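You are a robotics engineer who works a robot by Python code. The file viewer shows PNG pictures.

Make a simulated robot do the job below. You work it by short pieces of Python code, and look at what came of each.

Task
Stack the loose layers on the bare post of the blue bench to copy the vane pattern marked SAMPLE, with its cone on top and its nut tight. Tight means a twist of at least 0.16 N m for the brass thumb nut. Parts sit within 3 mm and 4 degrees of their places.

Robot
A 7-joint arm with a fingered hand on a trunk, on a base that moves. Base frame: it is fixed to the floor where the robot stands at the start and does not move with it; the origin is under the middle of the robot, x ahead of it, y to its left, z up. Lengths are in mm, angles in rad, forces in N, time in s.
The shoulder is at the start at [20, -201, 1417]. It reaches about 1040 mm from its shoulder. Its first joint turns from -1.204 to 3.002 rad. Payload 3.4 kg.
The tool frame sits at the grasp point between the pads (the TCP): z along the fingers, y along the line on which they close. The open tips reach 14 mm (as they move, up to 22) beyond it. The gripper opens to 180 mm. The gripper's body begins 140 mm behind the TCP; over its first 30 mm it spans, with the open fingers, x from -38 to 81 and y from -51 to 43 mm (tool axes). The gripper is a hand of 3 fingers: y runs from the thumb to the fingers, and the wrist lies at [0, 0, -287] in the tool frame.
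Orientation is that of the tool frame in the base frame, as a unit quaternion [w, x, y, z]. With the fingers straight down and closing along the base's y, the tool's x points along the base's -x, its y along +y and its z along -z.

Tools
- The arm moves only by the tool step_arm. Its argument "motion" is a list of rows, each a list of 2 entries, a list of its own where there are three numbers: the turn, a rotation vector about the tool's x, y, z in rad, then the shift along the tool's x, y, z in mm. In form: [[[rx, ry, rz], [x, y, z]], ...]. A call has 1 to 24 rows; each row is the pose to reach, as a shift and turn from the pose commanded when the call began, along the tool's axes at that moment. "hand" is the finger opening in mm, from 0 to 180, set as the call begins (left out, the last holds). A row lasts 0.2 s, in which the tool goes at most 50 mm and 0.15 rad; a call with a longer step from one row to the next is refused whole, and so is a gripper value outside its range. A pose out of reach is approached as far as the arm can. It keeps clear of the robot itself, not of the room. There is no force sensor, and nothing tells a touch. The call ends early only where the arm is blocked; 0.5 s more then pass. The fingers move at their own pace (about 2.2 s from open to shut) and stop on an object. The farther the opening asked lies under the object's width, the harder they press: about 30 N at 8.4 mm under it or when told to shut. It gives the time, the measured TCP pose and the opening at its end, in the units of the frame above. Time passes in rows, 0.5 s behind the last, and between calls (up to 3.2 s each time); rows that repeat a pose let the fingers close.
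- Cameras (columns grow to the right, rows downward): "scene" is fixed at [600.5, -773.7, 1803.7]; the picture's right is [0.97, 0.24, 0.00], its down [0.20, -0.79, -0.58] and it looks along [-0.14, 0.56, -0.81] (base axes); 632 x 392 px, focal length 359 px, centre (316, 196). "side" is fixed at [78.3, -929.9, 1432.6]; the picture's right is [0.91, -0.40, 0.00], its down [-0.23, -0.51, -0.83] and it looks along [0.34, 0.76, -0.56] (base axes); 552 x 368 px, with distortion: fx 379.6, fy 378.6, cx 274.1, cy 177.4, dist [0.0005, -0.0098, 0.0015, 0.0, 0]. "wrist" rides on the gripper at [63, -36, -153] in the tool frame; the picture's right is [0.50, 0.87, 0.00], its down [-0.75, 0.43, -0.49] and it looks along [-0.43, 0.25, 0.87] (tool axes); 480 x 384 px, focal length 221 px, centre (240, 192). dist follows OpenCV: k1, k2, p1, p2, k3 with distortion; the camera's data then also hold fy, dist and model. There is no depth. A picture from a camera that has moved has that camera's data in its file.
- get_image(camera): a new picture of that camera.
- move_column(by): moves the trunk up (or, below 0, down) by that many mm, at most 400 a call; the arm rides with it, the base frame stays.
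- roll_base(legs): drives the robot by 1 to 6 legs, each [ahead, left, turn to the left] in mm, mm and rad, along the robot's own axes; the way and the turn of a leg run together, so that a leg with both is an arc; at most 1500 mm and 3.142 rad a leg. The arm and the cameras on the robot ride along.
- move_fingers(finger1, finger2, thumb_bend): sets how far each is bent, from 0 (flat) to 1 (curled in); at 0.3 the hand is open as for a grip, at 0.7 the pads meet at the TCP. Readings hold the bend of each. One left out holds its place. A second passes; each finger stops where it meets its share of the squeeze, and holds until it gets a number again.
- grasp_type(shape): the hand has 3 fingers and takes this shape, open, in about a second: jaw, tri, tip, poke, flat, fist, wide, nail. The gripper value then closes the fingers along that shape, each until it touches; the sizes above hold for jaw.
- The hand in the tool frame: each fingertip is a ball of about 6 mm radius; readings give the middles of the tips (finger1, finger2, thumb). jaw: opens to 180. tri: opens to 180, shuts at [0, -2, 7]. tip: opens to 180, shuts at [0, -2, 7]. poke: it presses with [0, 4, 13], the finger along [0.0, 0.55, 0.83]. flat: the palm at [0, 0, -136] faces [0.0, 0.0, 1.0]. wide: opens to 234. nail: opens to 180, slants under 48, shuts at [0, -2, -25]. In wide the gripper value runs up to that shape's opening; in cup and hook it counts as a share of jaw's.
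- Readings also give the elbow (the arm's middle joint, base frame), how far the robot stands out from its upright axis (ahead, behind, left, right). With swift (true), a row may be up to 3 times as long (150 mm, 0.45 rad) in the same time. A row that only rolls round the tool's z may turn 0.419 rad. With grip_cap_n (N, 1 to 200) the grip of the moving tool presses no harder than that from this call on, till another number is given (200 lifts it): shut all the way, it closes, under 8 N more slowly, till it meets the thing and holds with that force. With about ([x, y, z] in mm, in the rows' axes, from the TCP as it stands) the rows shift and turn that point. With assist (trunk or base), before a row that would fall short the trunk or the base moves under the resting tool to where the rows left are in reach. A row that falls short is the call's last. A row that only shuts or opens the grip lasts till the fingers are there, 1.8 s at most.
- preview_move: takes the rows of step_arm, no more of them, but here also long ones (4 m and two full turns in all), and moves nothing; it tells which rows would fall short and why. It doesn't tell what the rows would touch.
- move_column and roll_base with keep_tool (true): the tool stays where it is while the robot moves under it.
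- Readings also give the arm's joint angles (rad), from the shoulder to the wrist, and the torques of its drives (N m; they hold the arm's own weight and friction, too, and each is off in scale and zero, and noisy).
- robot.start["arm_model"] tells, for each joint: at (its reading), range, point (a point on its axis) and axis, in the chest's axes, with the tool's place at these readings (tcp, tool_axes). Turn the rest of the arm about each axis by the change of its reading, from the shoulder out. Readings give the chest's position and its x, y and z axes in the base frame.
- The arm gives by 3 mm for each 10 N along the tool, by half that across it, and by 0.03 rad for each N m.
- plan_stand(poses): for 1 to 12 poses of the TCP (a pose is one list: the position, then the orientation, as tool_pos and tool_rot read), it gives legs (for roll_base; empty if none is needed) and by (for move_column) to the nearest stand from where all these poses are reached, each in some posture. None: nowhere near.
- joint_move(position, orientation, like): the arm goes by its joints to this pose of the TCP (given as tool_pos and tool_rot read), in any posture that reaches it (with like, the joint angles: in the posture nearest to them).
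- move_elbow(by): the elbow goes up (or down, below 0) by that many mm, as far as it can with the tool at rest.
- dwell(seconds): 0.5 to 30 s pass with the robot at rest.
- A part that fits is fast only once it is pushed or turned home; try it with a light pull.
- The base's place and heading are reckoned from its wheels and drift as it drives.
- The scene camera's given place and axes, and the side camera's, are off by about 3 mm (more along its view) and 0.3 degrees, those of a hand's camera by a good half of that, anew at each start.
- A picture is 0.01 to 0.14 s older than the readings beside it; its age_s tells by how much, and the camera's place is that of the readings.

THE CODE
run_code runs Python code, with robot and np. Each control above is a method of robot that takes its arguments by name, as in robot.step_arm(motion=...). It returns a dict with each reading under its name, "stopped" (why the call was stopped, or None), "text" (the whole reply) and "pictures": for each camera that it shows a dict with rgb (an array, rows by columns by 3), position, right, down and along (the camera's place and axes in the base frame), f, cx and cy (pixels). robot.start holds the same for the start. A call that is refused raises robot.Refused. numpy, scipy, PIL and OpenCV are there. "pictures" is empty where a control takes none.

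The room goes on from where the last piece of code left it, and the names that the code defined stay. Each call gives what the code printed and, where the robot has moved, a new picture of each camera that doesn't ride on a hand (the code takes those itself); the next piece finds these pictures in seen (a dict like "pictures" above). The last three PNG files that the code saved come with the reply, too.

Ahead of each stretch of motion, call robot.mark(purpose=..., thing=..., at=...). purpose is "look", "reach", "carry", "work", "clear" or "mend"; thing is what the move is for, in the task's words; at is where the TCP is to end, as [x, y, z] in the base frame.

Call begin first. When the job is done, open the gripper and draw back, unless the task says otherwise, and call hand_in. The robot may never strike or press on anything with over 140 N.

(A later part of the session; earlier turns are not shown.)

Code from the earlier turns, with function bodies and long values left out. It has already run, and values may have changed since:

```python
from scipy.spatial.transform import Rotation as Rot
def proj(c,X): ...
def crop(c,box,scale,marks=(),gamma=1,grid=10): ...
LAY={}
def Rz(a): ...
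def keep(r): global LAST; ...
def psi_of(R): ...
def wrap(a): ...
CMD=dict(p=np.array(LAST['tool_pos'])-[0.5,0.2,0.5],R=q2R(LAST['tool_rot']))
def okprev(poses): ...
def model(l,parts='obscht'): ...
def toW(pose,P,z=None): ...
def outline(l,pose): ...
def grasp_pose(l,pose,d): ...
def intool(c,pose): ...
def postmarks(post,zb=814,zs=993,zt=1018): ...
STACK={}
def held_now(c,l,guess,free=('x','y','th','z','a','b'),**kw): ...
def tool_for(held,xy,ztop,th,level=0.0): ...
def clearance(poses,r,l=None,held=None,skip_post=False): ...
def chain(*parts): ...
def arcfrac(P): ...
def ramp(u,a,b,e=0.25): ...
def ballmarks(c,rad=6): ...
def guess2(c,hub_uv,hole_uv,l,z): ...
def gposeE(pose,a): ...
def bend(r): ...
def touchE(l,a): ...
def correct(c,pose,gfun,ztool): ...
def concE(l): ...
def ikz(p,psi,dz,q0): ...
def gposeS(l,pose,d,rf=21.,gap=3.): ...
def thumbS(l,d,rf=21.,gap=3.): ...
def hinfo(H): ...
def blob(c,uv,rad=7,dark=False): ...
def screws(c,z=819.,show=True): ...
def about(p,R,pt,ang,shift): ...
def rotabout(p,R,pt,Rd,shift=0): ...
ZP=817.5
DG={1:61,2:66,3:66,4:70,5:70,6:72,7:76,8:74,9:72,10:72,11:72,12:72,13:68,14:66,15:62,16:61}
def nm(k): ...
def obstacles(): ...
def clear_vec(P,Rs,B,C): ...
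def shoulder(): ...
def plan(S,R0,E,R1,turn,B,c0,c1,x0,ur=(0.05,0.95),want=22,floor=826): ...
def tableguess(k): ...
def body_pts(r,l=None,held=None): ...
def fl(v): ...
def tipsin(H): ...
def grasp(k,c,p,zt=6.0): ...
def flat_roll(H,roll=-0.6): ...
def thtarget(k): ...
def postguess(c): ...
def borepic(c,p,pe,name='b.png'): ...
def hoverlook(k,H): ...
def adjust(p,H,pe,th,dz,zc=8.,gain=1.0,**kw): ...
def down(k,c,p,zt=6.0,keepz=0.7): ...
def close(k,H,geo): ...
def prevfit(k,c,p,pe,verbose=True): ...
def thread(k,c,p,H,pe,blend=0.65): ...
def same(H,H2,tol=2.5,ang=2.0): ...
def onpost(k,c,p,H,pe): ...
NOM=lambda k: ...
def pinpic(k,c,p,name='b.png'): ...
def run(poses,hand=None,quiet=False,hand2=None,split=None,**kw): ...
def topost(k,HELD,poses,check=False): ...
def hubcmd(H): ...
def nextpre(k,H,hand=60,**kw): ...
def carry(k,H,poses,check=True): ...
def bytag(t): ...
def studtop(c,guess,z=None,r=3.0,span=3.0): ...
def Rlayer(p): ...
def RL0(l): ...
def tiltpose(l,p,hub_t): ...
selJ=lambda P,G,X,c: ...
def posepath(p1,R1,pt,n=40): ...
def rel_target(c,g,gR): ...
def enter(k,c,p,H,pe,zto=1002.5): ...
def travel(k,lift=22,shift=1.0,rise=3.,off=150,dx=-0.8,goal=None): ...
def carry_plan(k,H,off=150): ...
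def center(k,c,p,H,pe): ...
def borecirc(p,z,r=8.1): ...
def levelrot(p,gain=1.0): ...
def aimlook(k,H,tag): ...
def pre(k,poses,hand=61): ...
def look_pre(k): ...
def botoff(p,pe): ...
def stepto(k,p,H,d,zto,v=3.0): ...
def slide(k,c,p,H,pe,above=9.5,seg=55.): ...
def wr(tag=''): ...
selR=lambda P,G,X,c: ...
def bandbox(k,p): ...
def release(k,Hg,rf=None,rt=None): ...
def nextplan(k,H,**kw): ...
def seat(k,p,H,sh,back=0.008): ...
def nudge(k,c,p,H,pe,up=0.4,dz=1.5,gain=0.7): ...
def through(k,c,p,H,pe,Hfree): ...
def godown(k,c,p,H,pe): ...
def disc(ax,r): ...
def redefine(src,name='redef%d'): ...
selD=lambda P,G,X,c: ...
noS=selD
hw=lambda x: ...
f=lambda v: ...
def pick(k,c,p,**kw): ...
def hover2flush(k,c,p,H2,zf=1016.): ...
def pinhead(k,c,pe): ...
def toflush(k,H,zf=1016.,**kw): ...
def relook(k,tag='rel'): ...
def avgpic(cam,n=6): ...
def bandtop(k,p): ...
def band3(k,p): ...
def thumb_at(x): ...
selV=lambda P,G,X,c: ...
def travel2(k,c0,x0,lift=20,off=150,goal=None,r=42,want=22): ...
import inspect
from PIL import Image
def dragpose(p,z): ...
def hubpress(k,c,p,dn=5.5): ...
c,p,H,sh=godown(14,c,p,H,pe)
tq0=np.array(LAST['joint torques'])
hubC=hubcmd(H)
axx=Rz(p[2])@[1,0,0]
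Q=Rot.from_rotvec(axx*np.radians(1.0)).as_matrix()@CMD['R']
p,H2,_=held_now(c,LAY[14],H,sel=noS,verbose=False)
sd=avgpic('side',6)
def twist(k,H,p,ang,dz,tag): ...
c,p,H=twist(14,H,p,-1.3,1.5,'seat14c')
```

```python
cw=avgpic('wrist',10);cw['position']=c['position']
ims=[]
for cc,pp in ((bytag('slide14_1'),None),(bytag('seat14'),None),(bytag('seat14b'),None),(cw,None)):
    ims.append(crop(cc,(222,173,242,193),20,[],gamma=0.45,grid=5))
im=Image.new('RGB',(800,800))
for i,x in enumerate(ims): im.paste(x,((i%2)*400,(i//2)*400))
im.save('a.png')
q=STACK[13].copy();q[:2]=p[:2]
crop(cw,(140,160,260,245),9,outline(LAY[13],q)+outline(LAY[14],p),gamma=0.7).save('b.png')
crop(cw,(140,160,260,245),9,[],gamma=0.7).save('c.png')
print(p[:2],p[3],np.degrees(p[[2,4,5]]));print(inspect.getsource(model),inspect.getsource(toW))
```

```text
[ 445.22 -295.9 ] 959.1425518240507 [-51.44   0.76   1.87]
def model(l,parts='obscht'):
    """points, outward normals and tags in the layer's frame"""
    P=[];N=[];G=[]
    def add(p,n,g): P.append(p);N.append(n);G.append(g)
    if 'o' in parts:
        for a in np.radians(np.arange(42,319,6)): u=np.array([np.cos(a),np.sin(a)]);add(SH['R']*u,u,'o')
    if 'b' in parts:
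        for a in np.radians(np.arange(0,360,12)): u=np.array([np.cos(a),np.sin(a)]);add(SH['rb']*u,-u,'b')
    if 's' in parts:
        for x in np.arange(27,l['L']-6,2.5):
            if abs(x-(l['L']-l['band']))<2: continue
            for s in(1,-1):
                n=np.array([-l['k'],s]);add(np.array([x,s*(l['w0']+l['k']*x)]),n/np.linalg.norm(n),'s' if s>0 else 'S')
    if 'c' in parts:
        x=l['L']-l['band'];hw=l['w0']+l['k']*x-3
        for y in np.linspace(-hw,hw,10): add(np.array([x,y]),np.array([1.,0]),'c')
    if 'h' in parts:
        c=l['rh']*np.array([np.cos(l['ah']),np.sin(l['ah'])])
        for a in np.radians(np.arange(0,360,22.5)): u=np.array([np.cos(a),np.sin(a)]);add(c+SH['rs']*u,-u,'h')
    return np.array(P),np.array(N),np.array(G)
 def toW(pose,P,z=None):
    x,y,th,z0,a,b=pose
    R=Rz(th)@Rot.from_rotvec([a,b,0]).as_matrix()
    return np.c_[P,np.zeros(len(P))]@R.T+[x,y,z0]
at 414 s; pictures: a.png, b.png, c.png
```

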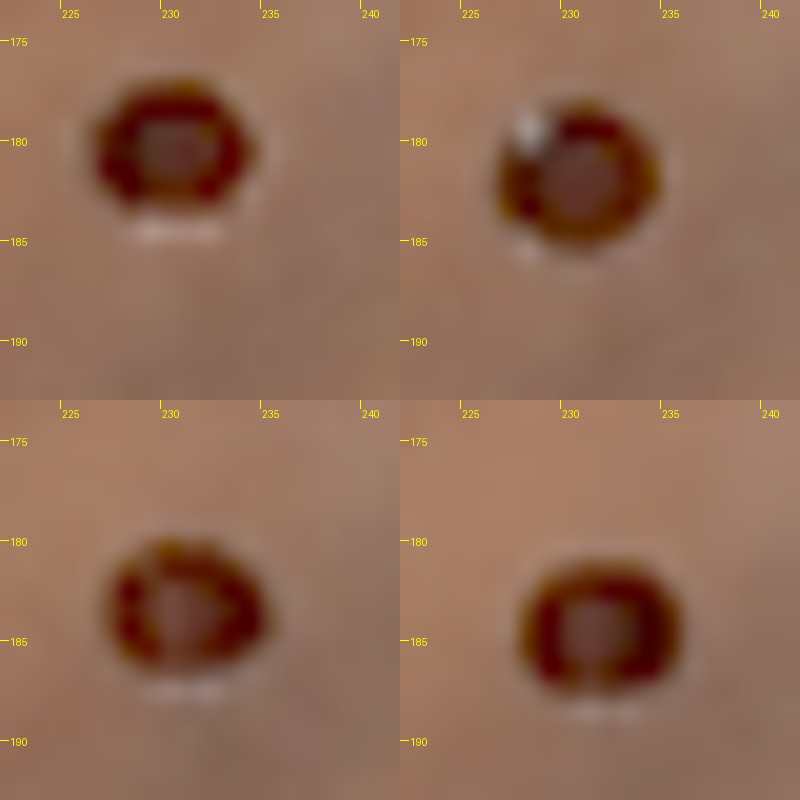

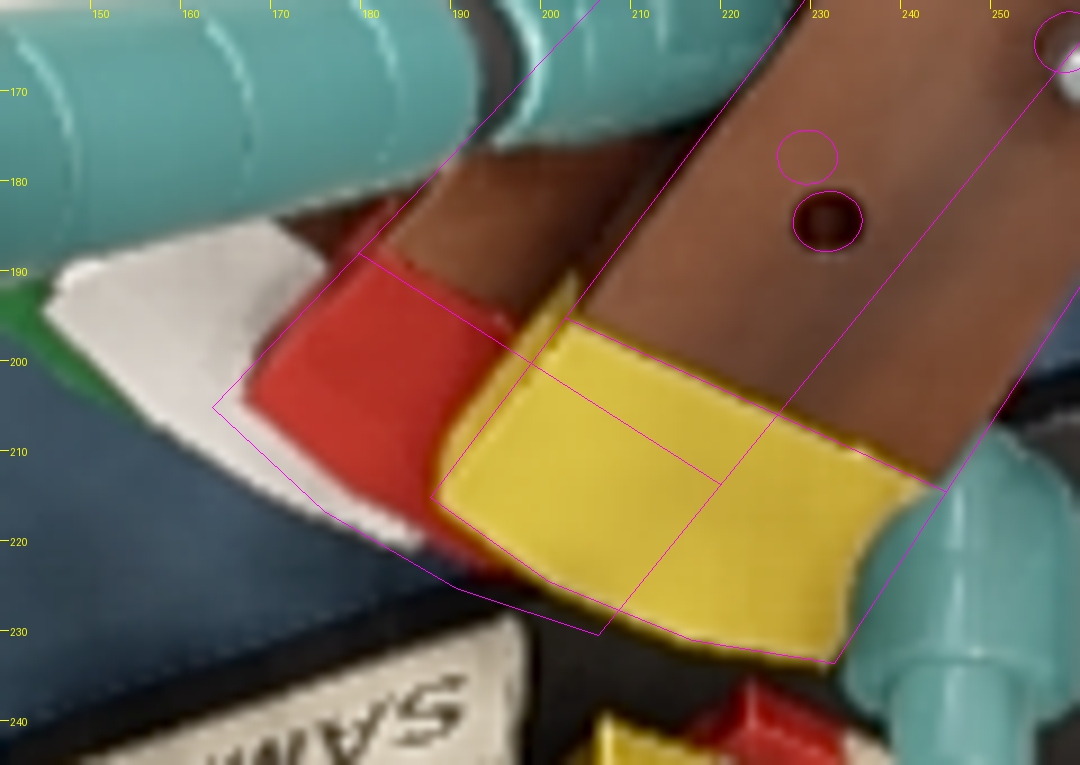

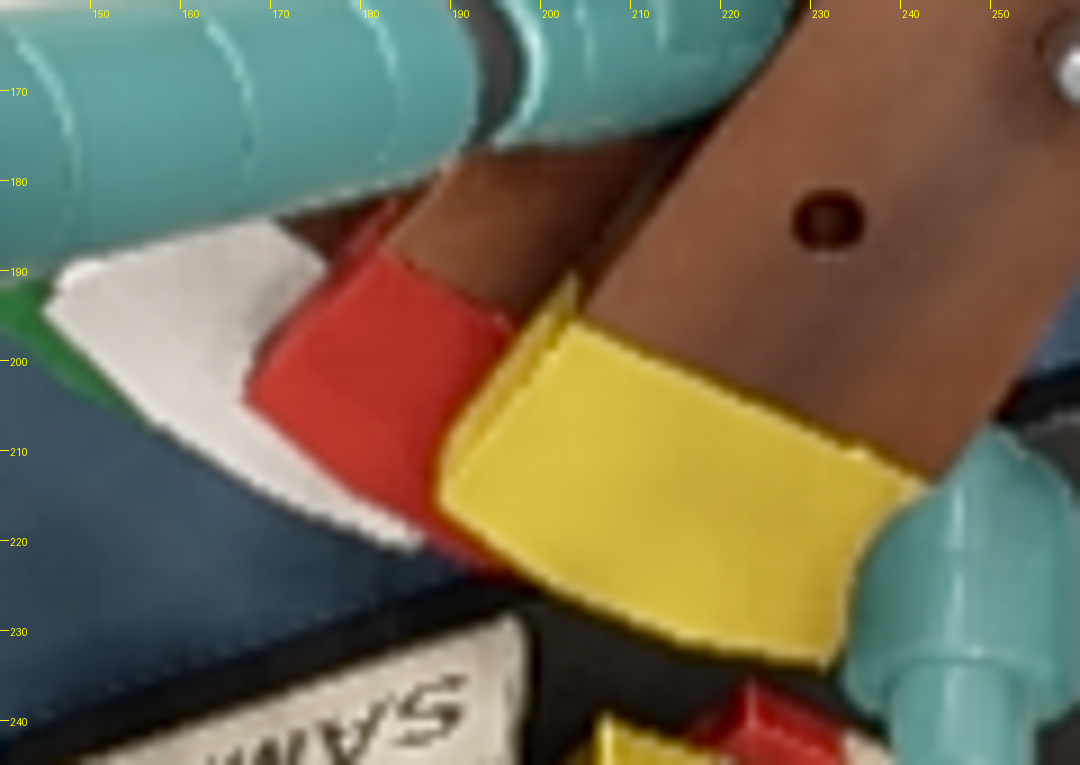

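```python
from scipy.optimize import least_squares
def corners(l,band=None):
    x=l['L']-(l['band'] if band is None else band);a=np.array([x,-(l['w0']+l['k']*x)]);return a
o=outline(LAY[13],q)[0]; print(proj(cw,o).round(1)[[0,1,2,-1,-2,-3]], len(o))
l=LAY[13];xb=l['L']-l['band'];xt=l['L']-4
pts=np.array([[xb,-(l['w0']+l['k']*xb)],[xt,-(l['w0']+l['k']*xt)]])
print(proj(cw,toW(q,pts)))
obs=np.array([[182.7,187.2],[167,204.2]])
for z0 in (947.5,948.5,949.5):
  for roll in (3,5.5):
    def mk(v): return np.array([p[0]-0.3,p[1]-0.2,v[0],z0,np.radians(roll),v[1]])
    r=least_squares(lambda v:(proj(cw,toW(mk(v),pts))-obs).ravel(),[q[2],q[5]]);qq=mk(r.x)
    pin=np.array([*qq[:2],z0])+Rlayer(qq)@[84*np.cos(l['ap']),84*np.sin(l['ap']),5.3]
    loc=Rlayer(p).T@(pin-np.array([p[0],p[1],p[3]]))-[84*np.cos(-0.061),84*np.sin(-0.061),-10]
    print(z0,roll,'th %.2f pitch %.2f'%tuple(np.degrees(r.x)),r.fun.round(1),'pin head vs hole mouth',loc)
```

```text
[[291.1 126.4]
 [294.7 126.6]
 [298.3 126.5]
 [291.1 126.4]
 [206.5 230.7]
 [190.7 225.4]] 55
[[179.95 188.17]
 [163.56 205.27]]
947.5 3 th -58.09 pitch 4.32 [-0.1  0.2  0.1 -0.1] pin head vs hole mouth [ 0.51 -0.13  0.4 ]
947.5 5.5 th -58.19 pitch 3.90 [-0.1  0.2  0.1 -0.1] pin head vs hole mouth [ 0.47 -0.41  1.23]
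948.5 3 th -58.11 pitch 4.70 [-0.1  0.2  0.1 -0.2] pin head vs hole mouth [ 0.49 -0.14  0.85]
948.5 5.5 th -58.22 pitch 4.28 [-0.1  0.2  0.1 -0.2] pin head vs hole mouth [ 0.46 -0.43  1.68]
949.5 3 th -58.13 pitch 5.07 [-0.1  0.3  0.1 -0.2] pin head vs hole mouth [ 0.47 -0.16  1.3 ]
949.5 5.5 th -58.25 pitch 4.65 [-0.1  0.3  0.1 -0.2] pin head vs hole mouth [ 0.44 -0.44  2.13]
at 414 s; pictures: none, as the robot has not moved
```

```python
STACK[13][[2,3,4,5]]=[np.radians(-58.2),948.5,np.radians(4.5),np.radians(4.3)]
def release2(k,Hg,r1,r2,rt):
    robot.mark(purpose='clear',thing=nm(k),at=fl(CMD['p']))
    keep(robot.move_fingers(finger1=bend(r1),finger2=bend(r2),thumb_bend=bend(rt)))
    c=wr('rel%d'%k);p,H,_=held_now(c,LAY[k],Hg,sel=noS);STACK[k]=p.copy()
    print('RELEASED z-want %.2f'%(p[3]-ZP-10*k),'nom-th %.2f'%np.degrees(wrap(NOM(k)-p[2])),hinfo(H),LAST['fingertips'],tipsin(H))
    pinpic(k,c,p,'b.png');crop(c,(110,20,370,290),3,outline(LAY[k],p)).save('a.png')
    sd=avgpic('side',6);crop(sd,(285,140,385,235),10,[],gamma=0.7).save('c.png')
    return c,p,H
c,p,H=release2(14,H,46,53,28)
```

```text
fit xy [ 444.56 -295.26] th -51.64 z 958.33 tilt [1.45 3.05] n 95 inl 0.88 bias -0.47 {} {'h': -0.21, 'c': -0.1, 'b': 0.13, 'o': -0.01, 's': 0.01}
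RELEASED z-want 0.83 nom-th -0.36 hub [73.5   6.42  2.37] yaw 2.16 pitch(hub low+) -0.49 roll 4.41 [[40.1, 24.9, 6.9], [-44.7, 27.6, 7.5], [0.1, -29.8, 7.3]] [[32.7, 20.0, -2.7], [117.4, 25.9, -2.1], [74.8, -33.0, -6.9]]
at 415 s; pictures: scene, side, b.png, a.png, c.png
```

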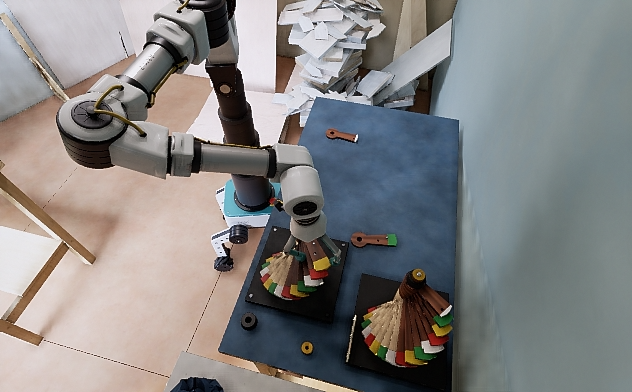

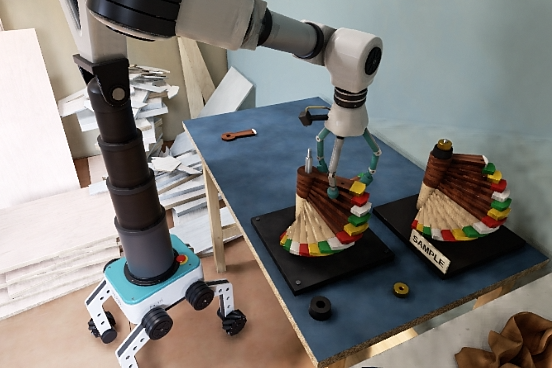

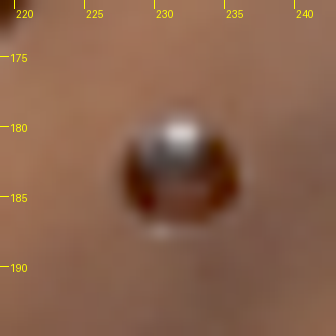

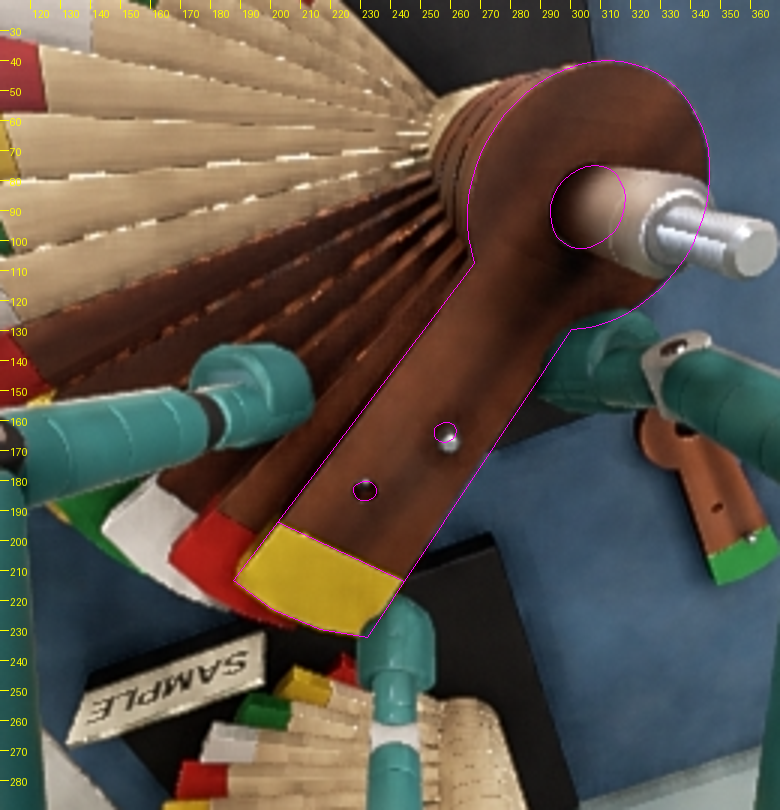

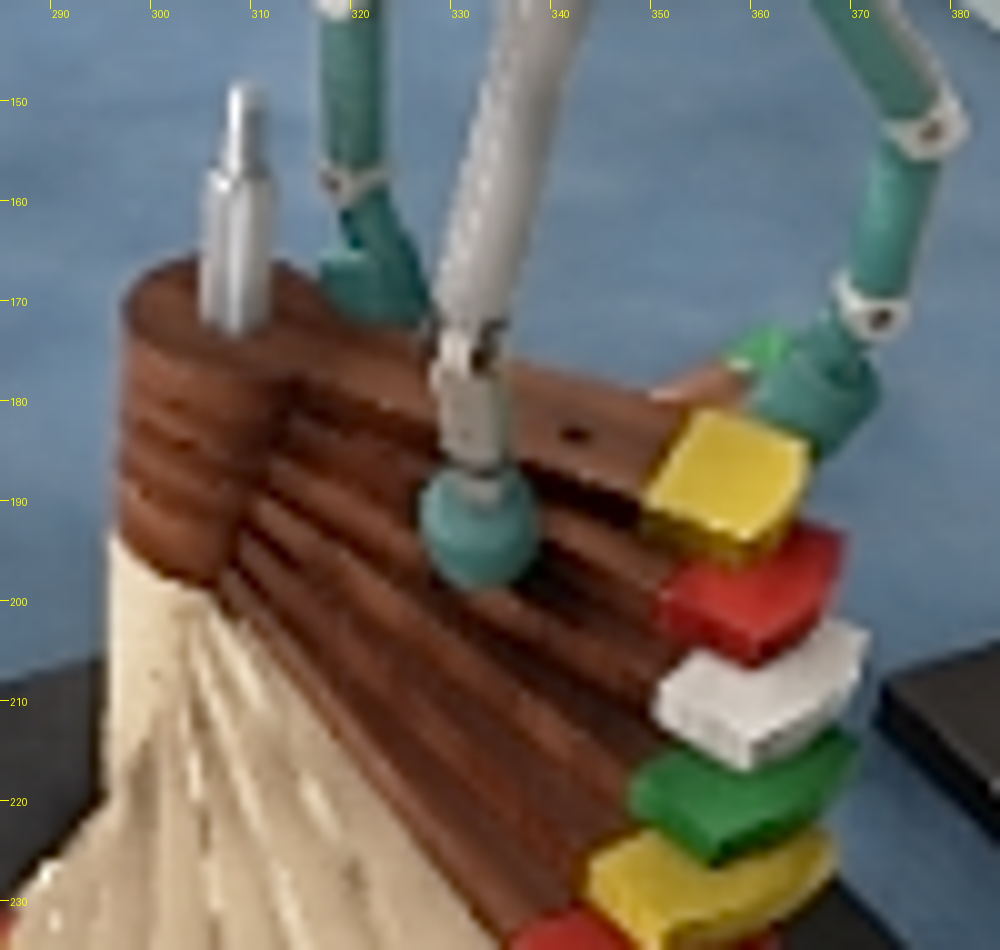

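```python
DG[15]=72
poses=travel(15,shift=4.0,rise=1.5,dx=-3.0);print(len(poses),okprev(poses))
for q,Q in poses: print(np.round(q),round(np.degrees(psi_of(Q)),1),np.round(clear_vec(q[None],Q[None],body_pts(45),obstacles())[0],1))
c,p,ok=pre(15,poses)
sd=avgpic('side',6);crop(sd,(285,140,385,235),10,[],gamma=0.7).save('c.png')
```

```text
len 328 pen 0.0 minclear 20.8 zmax 1008
turn 65.9581429518412
14 True
[ 491. -356.  960.] 130.5 [-19.]
[ 492. -356.  967.] 130.5 [-11.6]
[ 495. -357.  988.] 130.5 [9.9]
[ 520. -341. 1007.] 133.9 [23.7]
[ 544. -321. 1006.] 141.4 [23.3]
[ 565. -302.  997.] 148.9 [25.2]
[ 584. -283.  983.] 156.4 [40.]
[ 601. -266.  967.] 164.0 [61.7]
[ 617. -249.  948.] 171.5 [86.7]
[ 632. -232.  928.] 179.0 [94.8]
[ 646. -216.  907.] -173.4 [85.4]
[ 658. -201.  883.] -166.3 [76.9]
[ 666. -191.  859.] -163.6 [74.7]
[ 668. -189.  845.] -163.5 [71.3]
  elbow [245.7, -416.5, 1368.9] tcp [585.6, -282.2, 982.1]
  elbow [391.4, -341.1, 1327.9] tcp [669.1, -190.4, 844.3]
q [1.337, 1.279, -1.918, 1.73, 1.384, -1.025, -1.014] [[32.3, 17.7, 6.9], [-32.1, 17.8, 7.7], [0.0, -36.5, 7.3]]
fit xy [ 599.21 -211.11] th 12.80 z 809.38 tilt [0. 0.] n 168 inl 0.96 bias -0.32 {'w0': 12.053, 'k': 0.079, 'L': 117.055, 'rh': 59.082, 'ah': -3.35} {'h': -0.16, 'c': 0.03, 'b': 0.1, 's': -0.01, 'o': 0.02, 'S': -0.01}
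pre ok True hub [73.76 -0.9  35.37] yaw 3.76 pitch(hub low+) 0.09 roll -0.13 [ 1.83 -0.24 -0.39] pin below 59.0
at 420 s; pictures: scene, side, a.png, c.png
```

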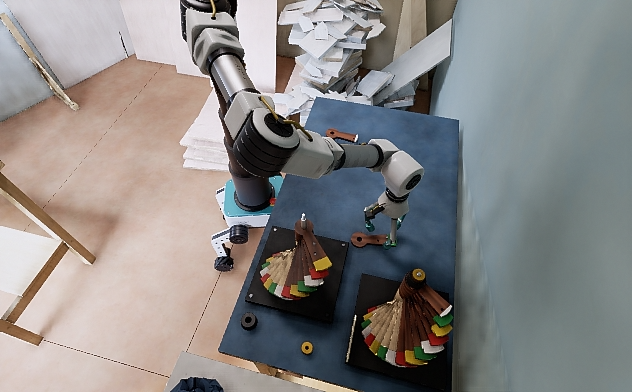

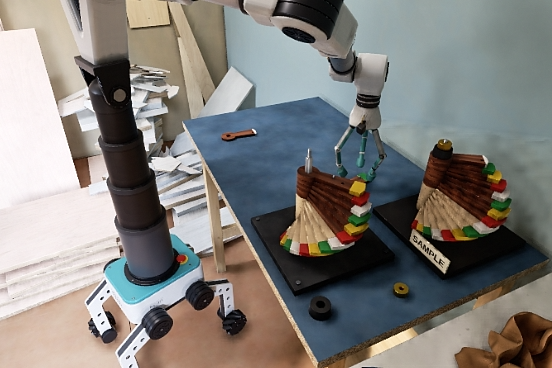

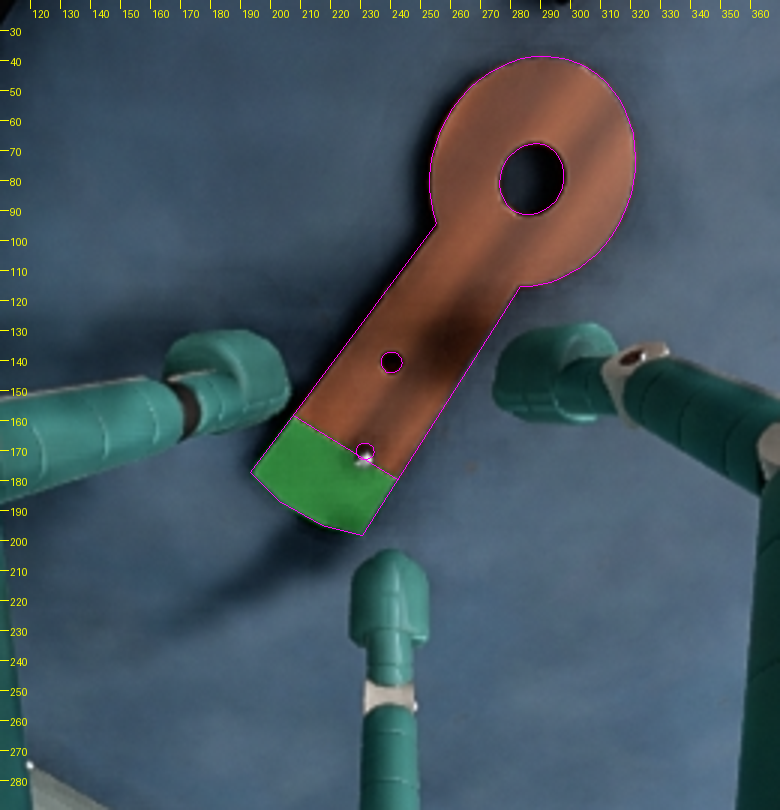

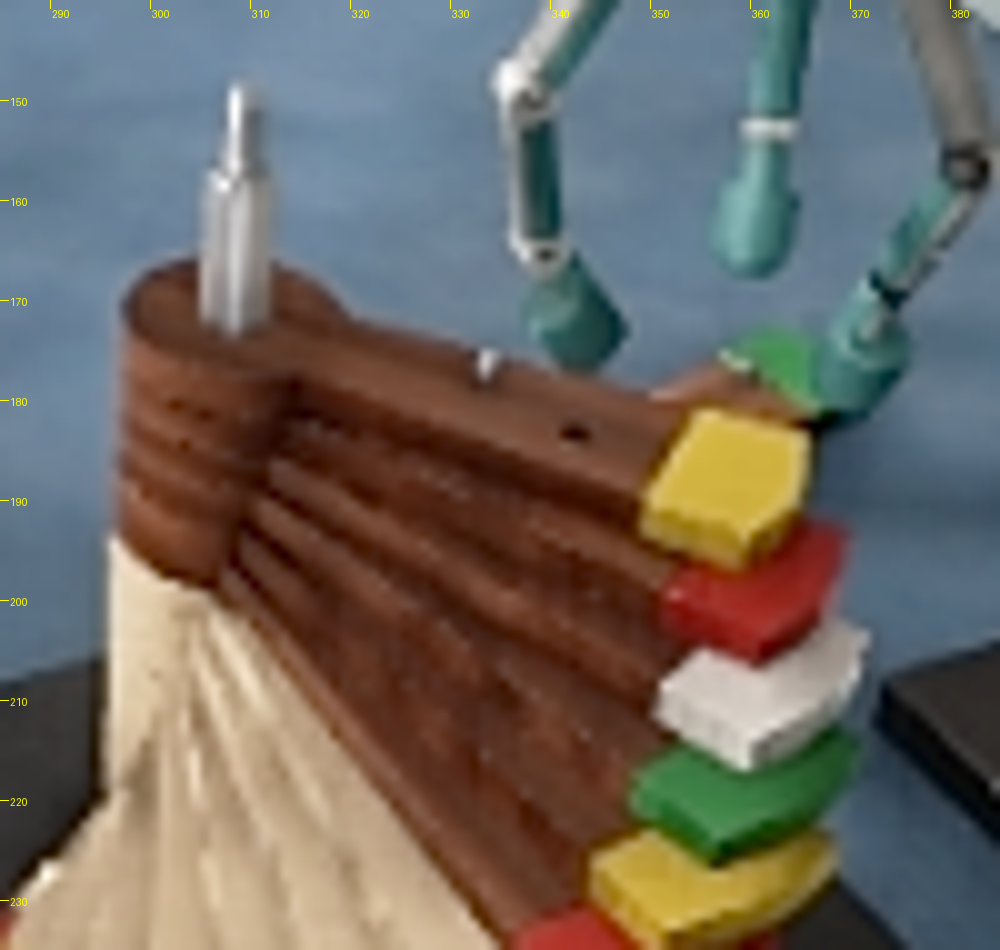

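```python
DG[15]=73
HELD=pick(15,c,p,zt=6.6)
poses=carry_plan(15,HELD);B_=body_pts(38,LAY[15],HELD)
dmin=[clear_vec(q[None],Q[None],B_,obstacles())[0][0] for q,Q in poses];print(np.round(dmin,1));assert min(dmin[1:-1])>14
c,p,H,pe=toflush(15,HELD)
```

```text
free 6.653946479280897
fit xy [ 597.66 -211.58] th 12.88 z 808.15 tilt [0. 0.] n 162 inl 0.96 bias -0.39 {} {'h': -0.14, 'c': -0.01, 'b': 0.13, 's': -0.08, 'o': 0.03, 'S': -0.02}
low hub [73.42 -5.33  6.35] yaw 4.24 pitch(hub low+) 0.28 roll -0.13 [[39.3, 26.0, -0.8], [103.8, 31.6, -1.2], [75.5, -25.7, -1.3]] err [ 1.83 -0.24 -0.39] -> [-0.27  0.94 -2.13]
t 422.1 pos [ 666.4 -187.1  816.2] err [-0.15 -1.31 -0.05] psi -162.86 roterr(deg) [-0.13  0.1  -0.09] w 39.1
   tips [[32.1, 22.7, 6.2], [-32.1, 23.3, 8.5], [0.0, -19.8, 8.0]] q [1.283, 1.239, -1.927, 1.684, 1.368, -0.965, -1.011] tq [13.78, 5.58, 8.25, 0.44, -0.42, 0.14, -0.08]
fit xy [ 594.81 -200.38] th 12.98 z 808.22 tilt [-0.59  0.03] n 143 inl 0.97 bias -0.40 {} {'h': -0.31, 'c': 0.02, 'b': 0.09, 's': -0.03, 'o': 0.03, 'S': 0.01}
grip hub [72.83  6.61  6.33] yaw 4.14 pitch(hub low+) 0.17 roll 0.45 [[39.5, 19.0, 0.2], [103.4, 24.2, -2.3], [74.5, -21.1, -2.1]]
fit xy [ 595.01 -198.46] th 13.02 z 831.51 tilt [-2.58 -0.56] n 100 inl 0.93 bias -0.47 {} {'h': -0.3, 'c': 0.03, 'b': 0.07, 'o': 0.01, 's': -0.04}
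lift hub [72.85  7.66  6.75] yaw 4.08 pitch(hub low+) 0.67 roll 2.50 [[40.1, 18.3, 0.6], [103.0, 23.7, -1.6], [74.5, -20.9, -2.1]] elbow [396.9, -336.1, 1320.2]
turn -57.94709211782089
len 352 pen 0.6 minclear 19.1 zmax 1060
[21.1 37.3 64.5 85.4 69.4 54.7 52.5 35.8 20.8 22.4 17.6  8. ]
turn -57.94709211782089
len 352 pen 0.6 minclear 19.1 zmax 1060
12
elbow [127.8, -428.2, 1369.4] q [1.548, 2.035, -1.651, 2.201, 1.529, -1.457, -0.365]
hover hub [72.61  7.5   6.75] yaw 4.04 pitch(hub low+) 0.42 roll 0.26 tilt [1.41 0.05] err [-1.78  2.3  -1.05] hub->stud [ 1.43 -1.68] z 1038.8
adjust [0.41 0.24] -0.06 -22.8
flush hub [72.63  7.45  6.81] yaw 3.99 pitch(hub low+) 0.51 roll -0.06 z 1016.8 tilt [1.67 0.05] r 2.76 bot->stud [-0.55  0.22] e [-0.17  0.34] hubcmd [ 444.85 -296.16]
at 428 s; pictures: scene, side, c.png, a.png
```

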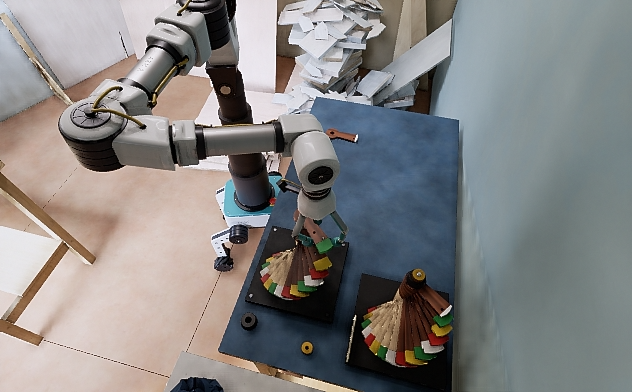

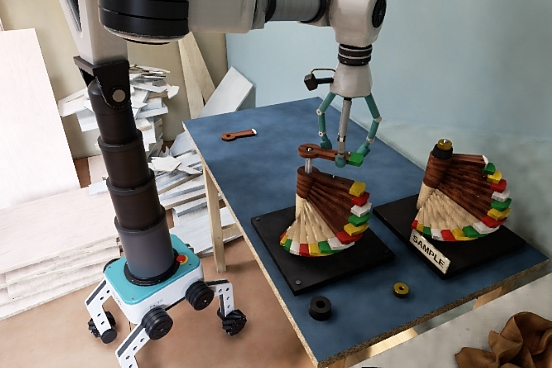

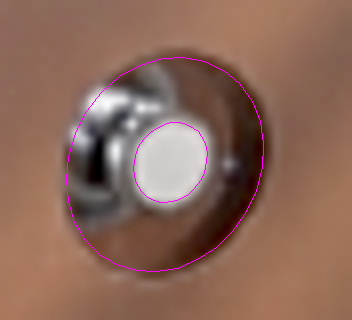

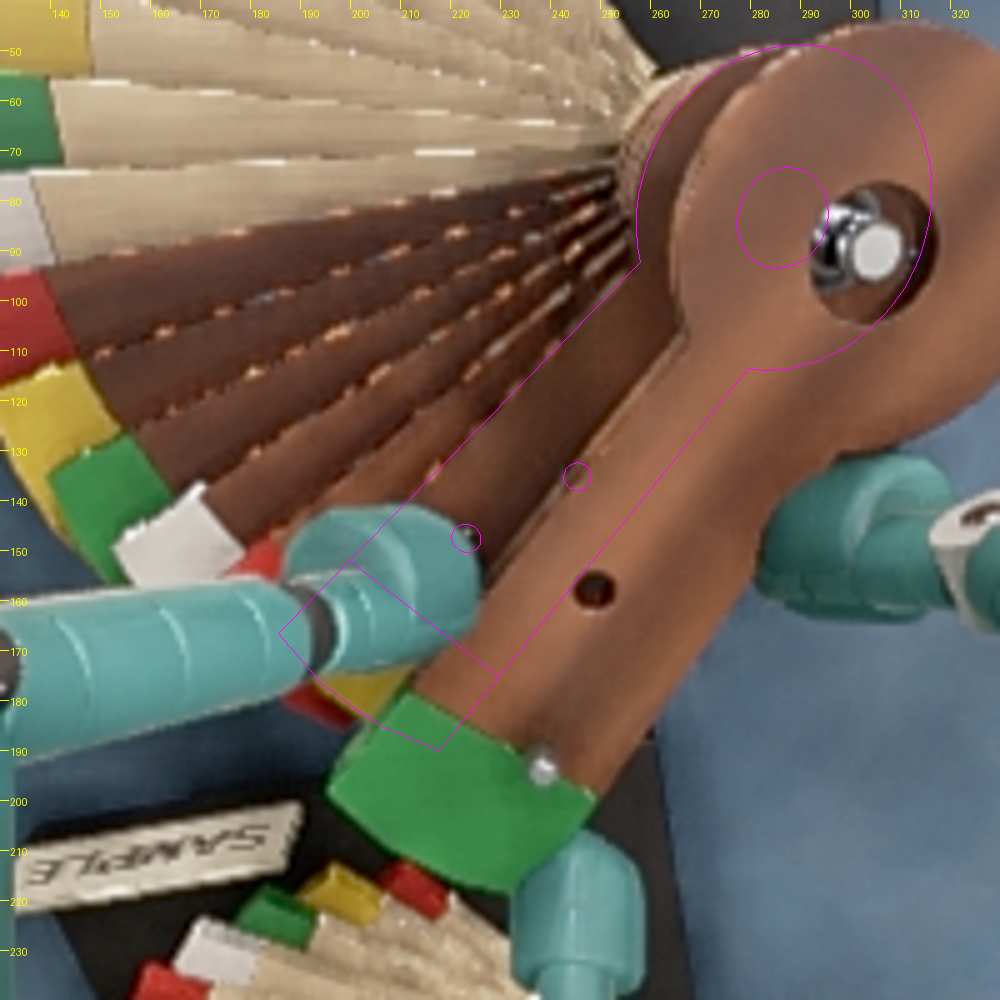

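```python
c,p,H,sh=godown(15,c,p,H,pe)
q=STACK[14].copy();q[:2]=p[:2]
crop(c,(150,30,350,230),5,outline(LAY[15],p)+outline(LAY[14],q),gamma=0.75).save('a.png');pinpic(15,c,p)
```

```text
cent hub [72.51  7.66  7.17] yaw 4.16 pitch(hub low+) 0.52 roll 0.78 z 1007.3 tilt [0.85 0.  ] r 2.80 bot->stud [0.05 0.58] e [-0.57 -0.16] hubcmd [ 444.74 -295.91]
probe hub [72.61  7.68  6.9 ] yaw 4.11 pitch(hub low+) 0.49 roll -0.35 z 1001.2 tilt [1.99 0.02] r 2.96 bot->stud [-0.17  0.33] e [-0.41 -0.41] hubcmd [ 444.7  -295.51]
slide z 978.0 hub [72.62  7.55  7.06] yaw 4.07 pitch(hub low+) 0.53 roll -0.29 D [ 0.01 -0.12  0.16] tilt [ 1.85 -0.07] hubcmd [ 444.48 -295.42] dth -0.22
at 432 s; pictures: scene, side, c.png, a.png, b.png
```

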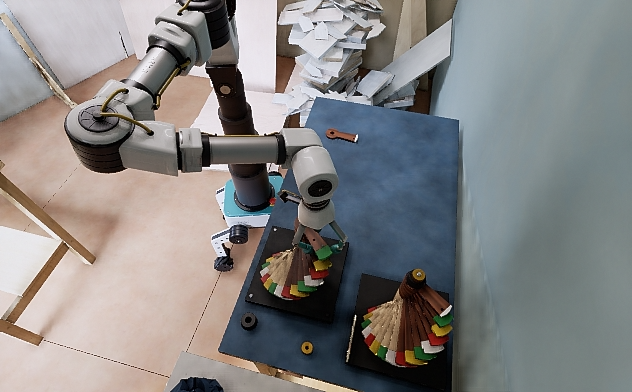

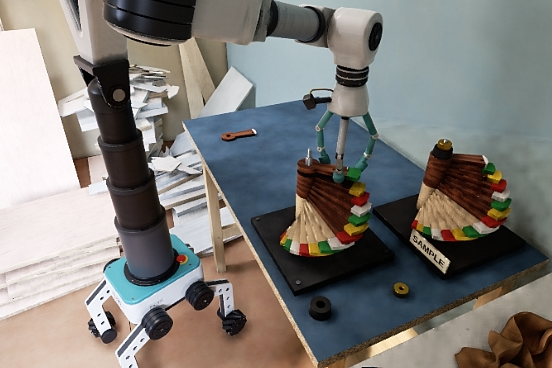

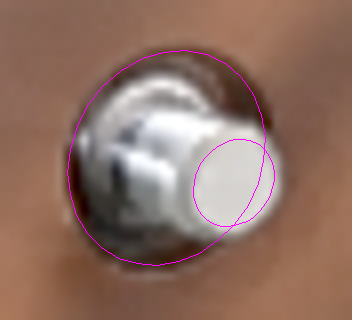

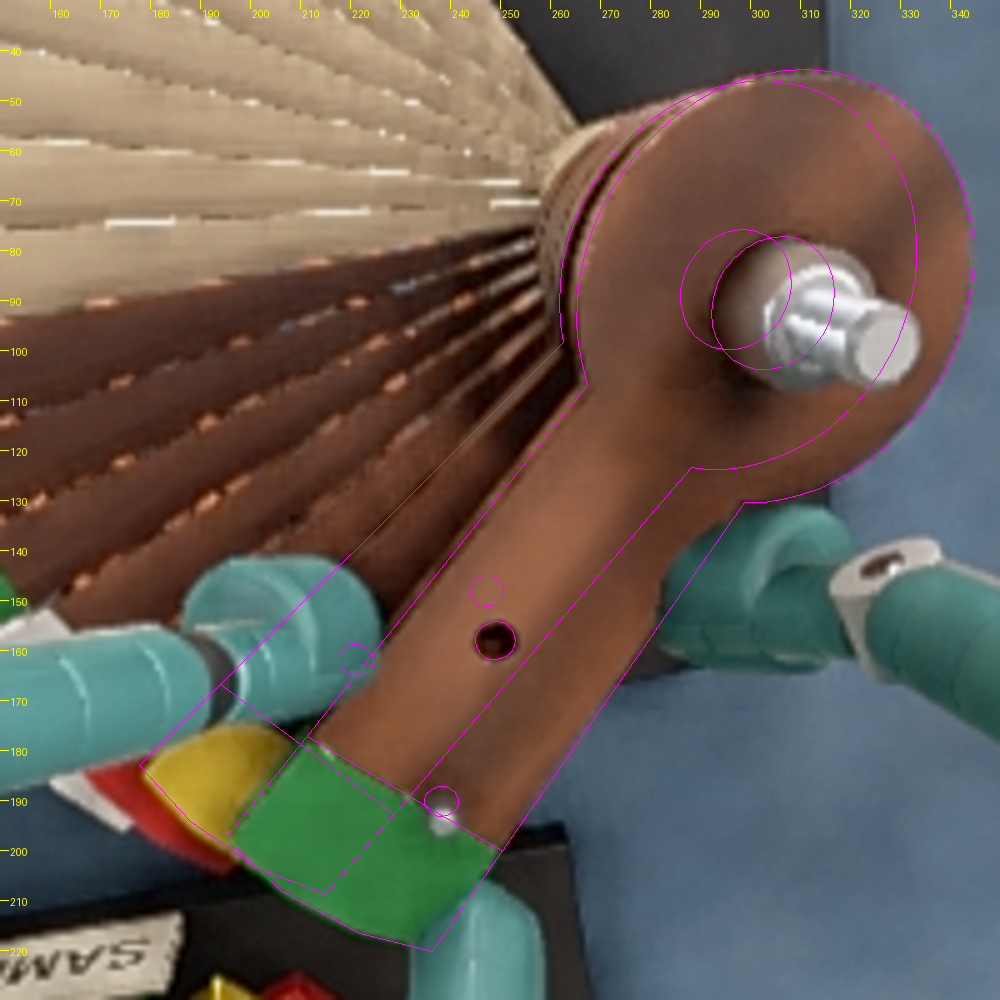

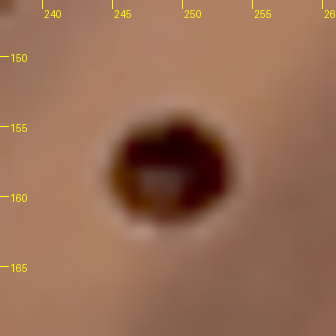

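```python
STACK[14][4]=np.radians(3.5)
thtarget0=thtarget
THFIX={15:np.radians(-45.25)}
def thtarget(k): return THFIX.get(k,None) if k in THFIX else thtarget0(k)
c,p,H=seat(15,p,H,sh,back=0.0,rg=0.9)
sd=avgpic('side',6);crop(sd,(285,135,385,230),10,[],gamma=0.7).save('c.png')
```

```text
seat dz 10.2 extra 0.2 th -44.60 -> -45.25 -> -45.25 pitch -0.07 -> 2.60
roll 1.85 -> 3.15
seat hub [72.4   7.73  5.51] yaw 3.55 pitch(hub low+) -0.03 roll 2.02 D [-0.22  0.17 -1.55] tilt [1.02 2.9 ] z-want 3.01 nom-th 0.05 [[31.6, 23.1, 6.5], [-31.8, 24.8, 8.4], [0.0, -18.6, 7.1]]
at 433 s; pictures: scene, side, b.png, a.png, c.png
```

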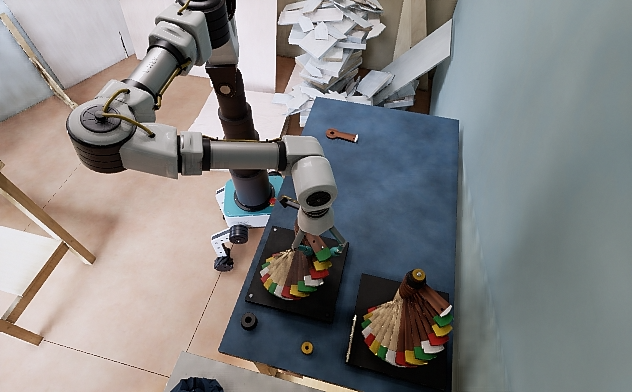

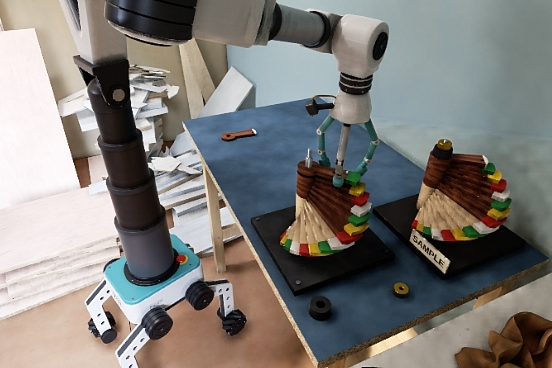

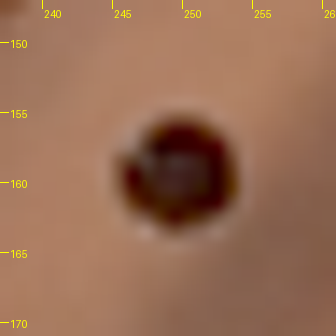

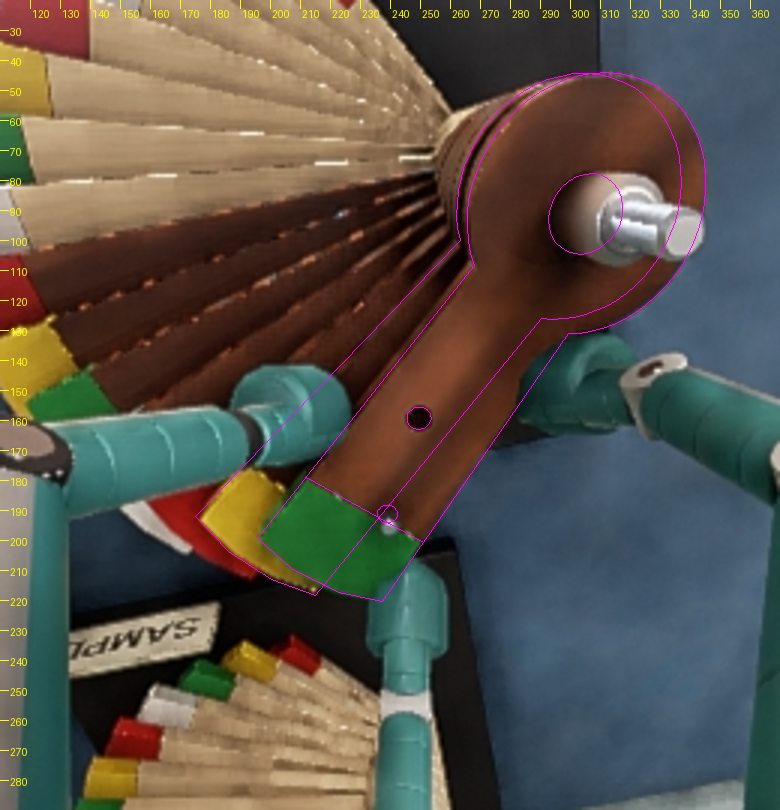

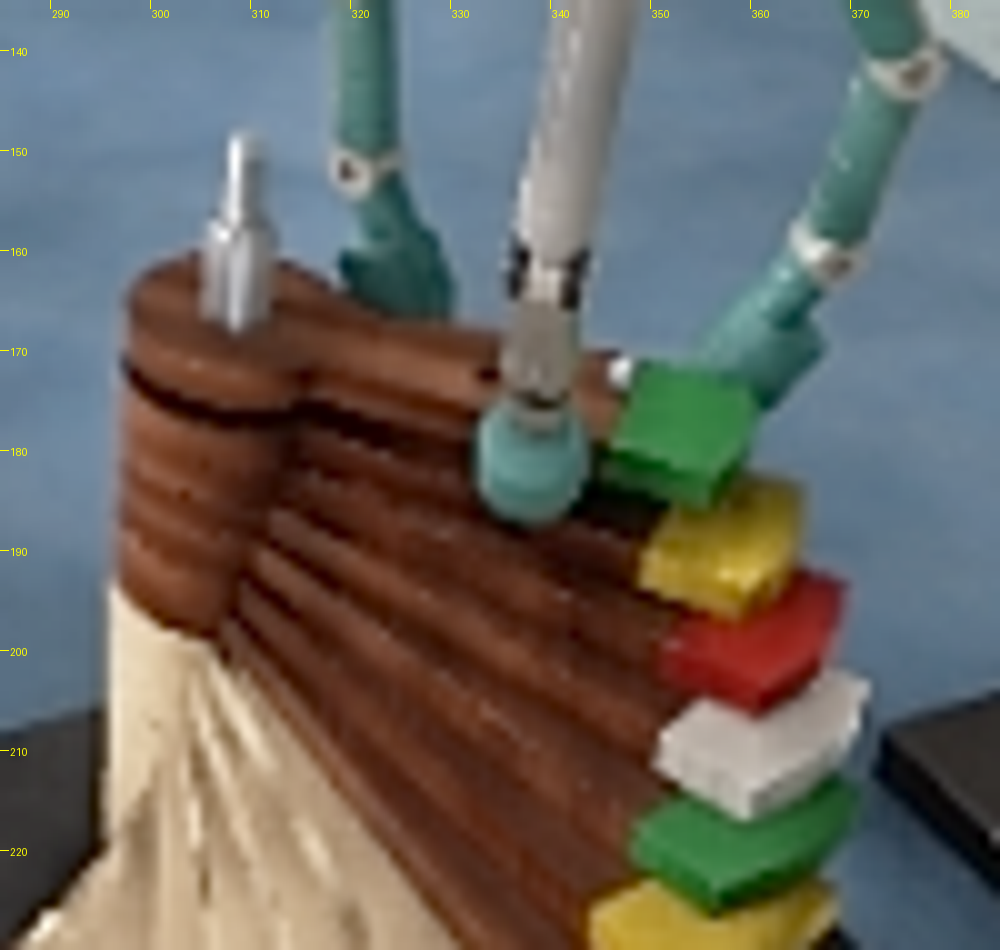

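```python
def pinvs(k,p,q):
    l=LAY[k-1];pin=np.array([q[0],q[1],q[3]])+Rlayer(q)@[l['rp']*np.cos(l['ap']),l['rp']*np.sin(l['ap']),5.3]
    return Rlayer(p).T@(pin-np.array([p[0],p[1],p[3]]))-[l['rp']*np.cos(-0.061),l['rp']*np.sin(-0.061),-10]
q=STACK[14].copy();q[:2]=p[:2]+[0.1,-0.25];d=pinvs(15,p,q);print(d)
crop(c,(150,150,260,230),9,outline(LAY[14],q)+outline(LAY[15],p),gamma=0.7).save('a.png')
if np.linalg.norm(d[:2])<0.9 and d[2]>0: c,p,H=release2(15,H,45,48,28)
```

```text
[ 0.87 -0.1   3.27]
fit xy [ 445.85 -294.68] th -46.53 z 968.15 tilt [4.31 2.08] n 90 inl 0.79 bias -0.28 {} {'h': -0.03, 'c': -0.11, 'b': 0.19, 'o': -0.02, 's': -0.04}
RELEASED z-want 0.65 nom-th 1.53 hub [72.25  6.54  7.17] yaw 4.89 pitch(hub low+) 0.93 roll -1.32 [[39.7, 22.8, 6.6], [-41.7, 23.2, 7.3], [0.4, -29.6, 7.1]] [[31.1, 19.0, -0.4], [112.1, 26.3, -2.6], [74.7, -29.9, -0.5]]
at 435 s; pictures: scene, side, b.png, a.png, c.png
```

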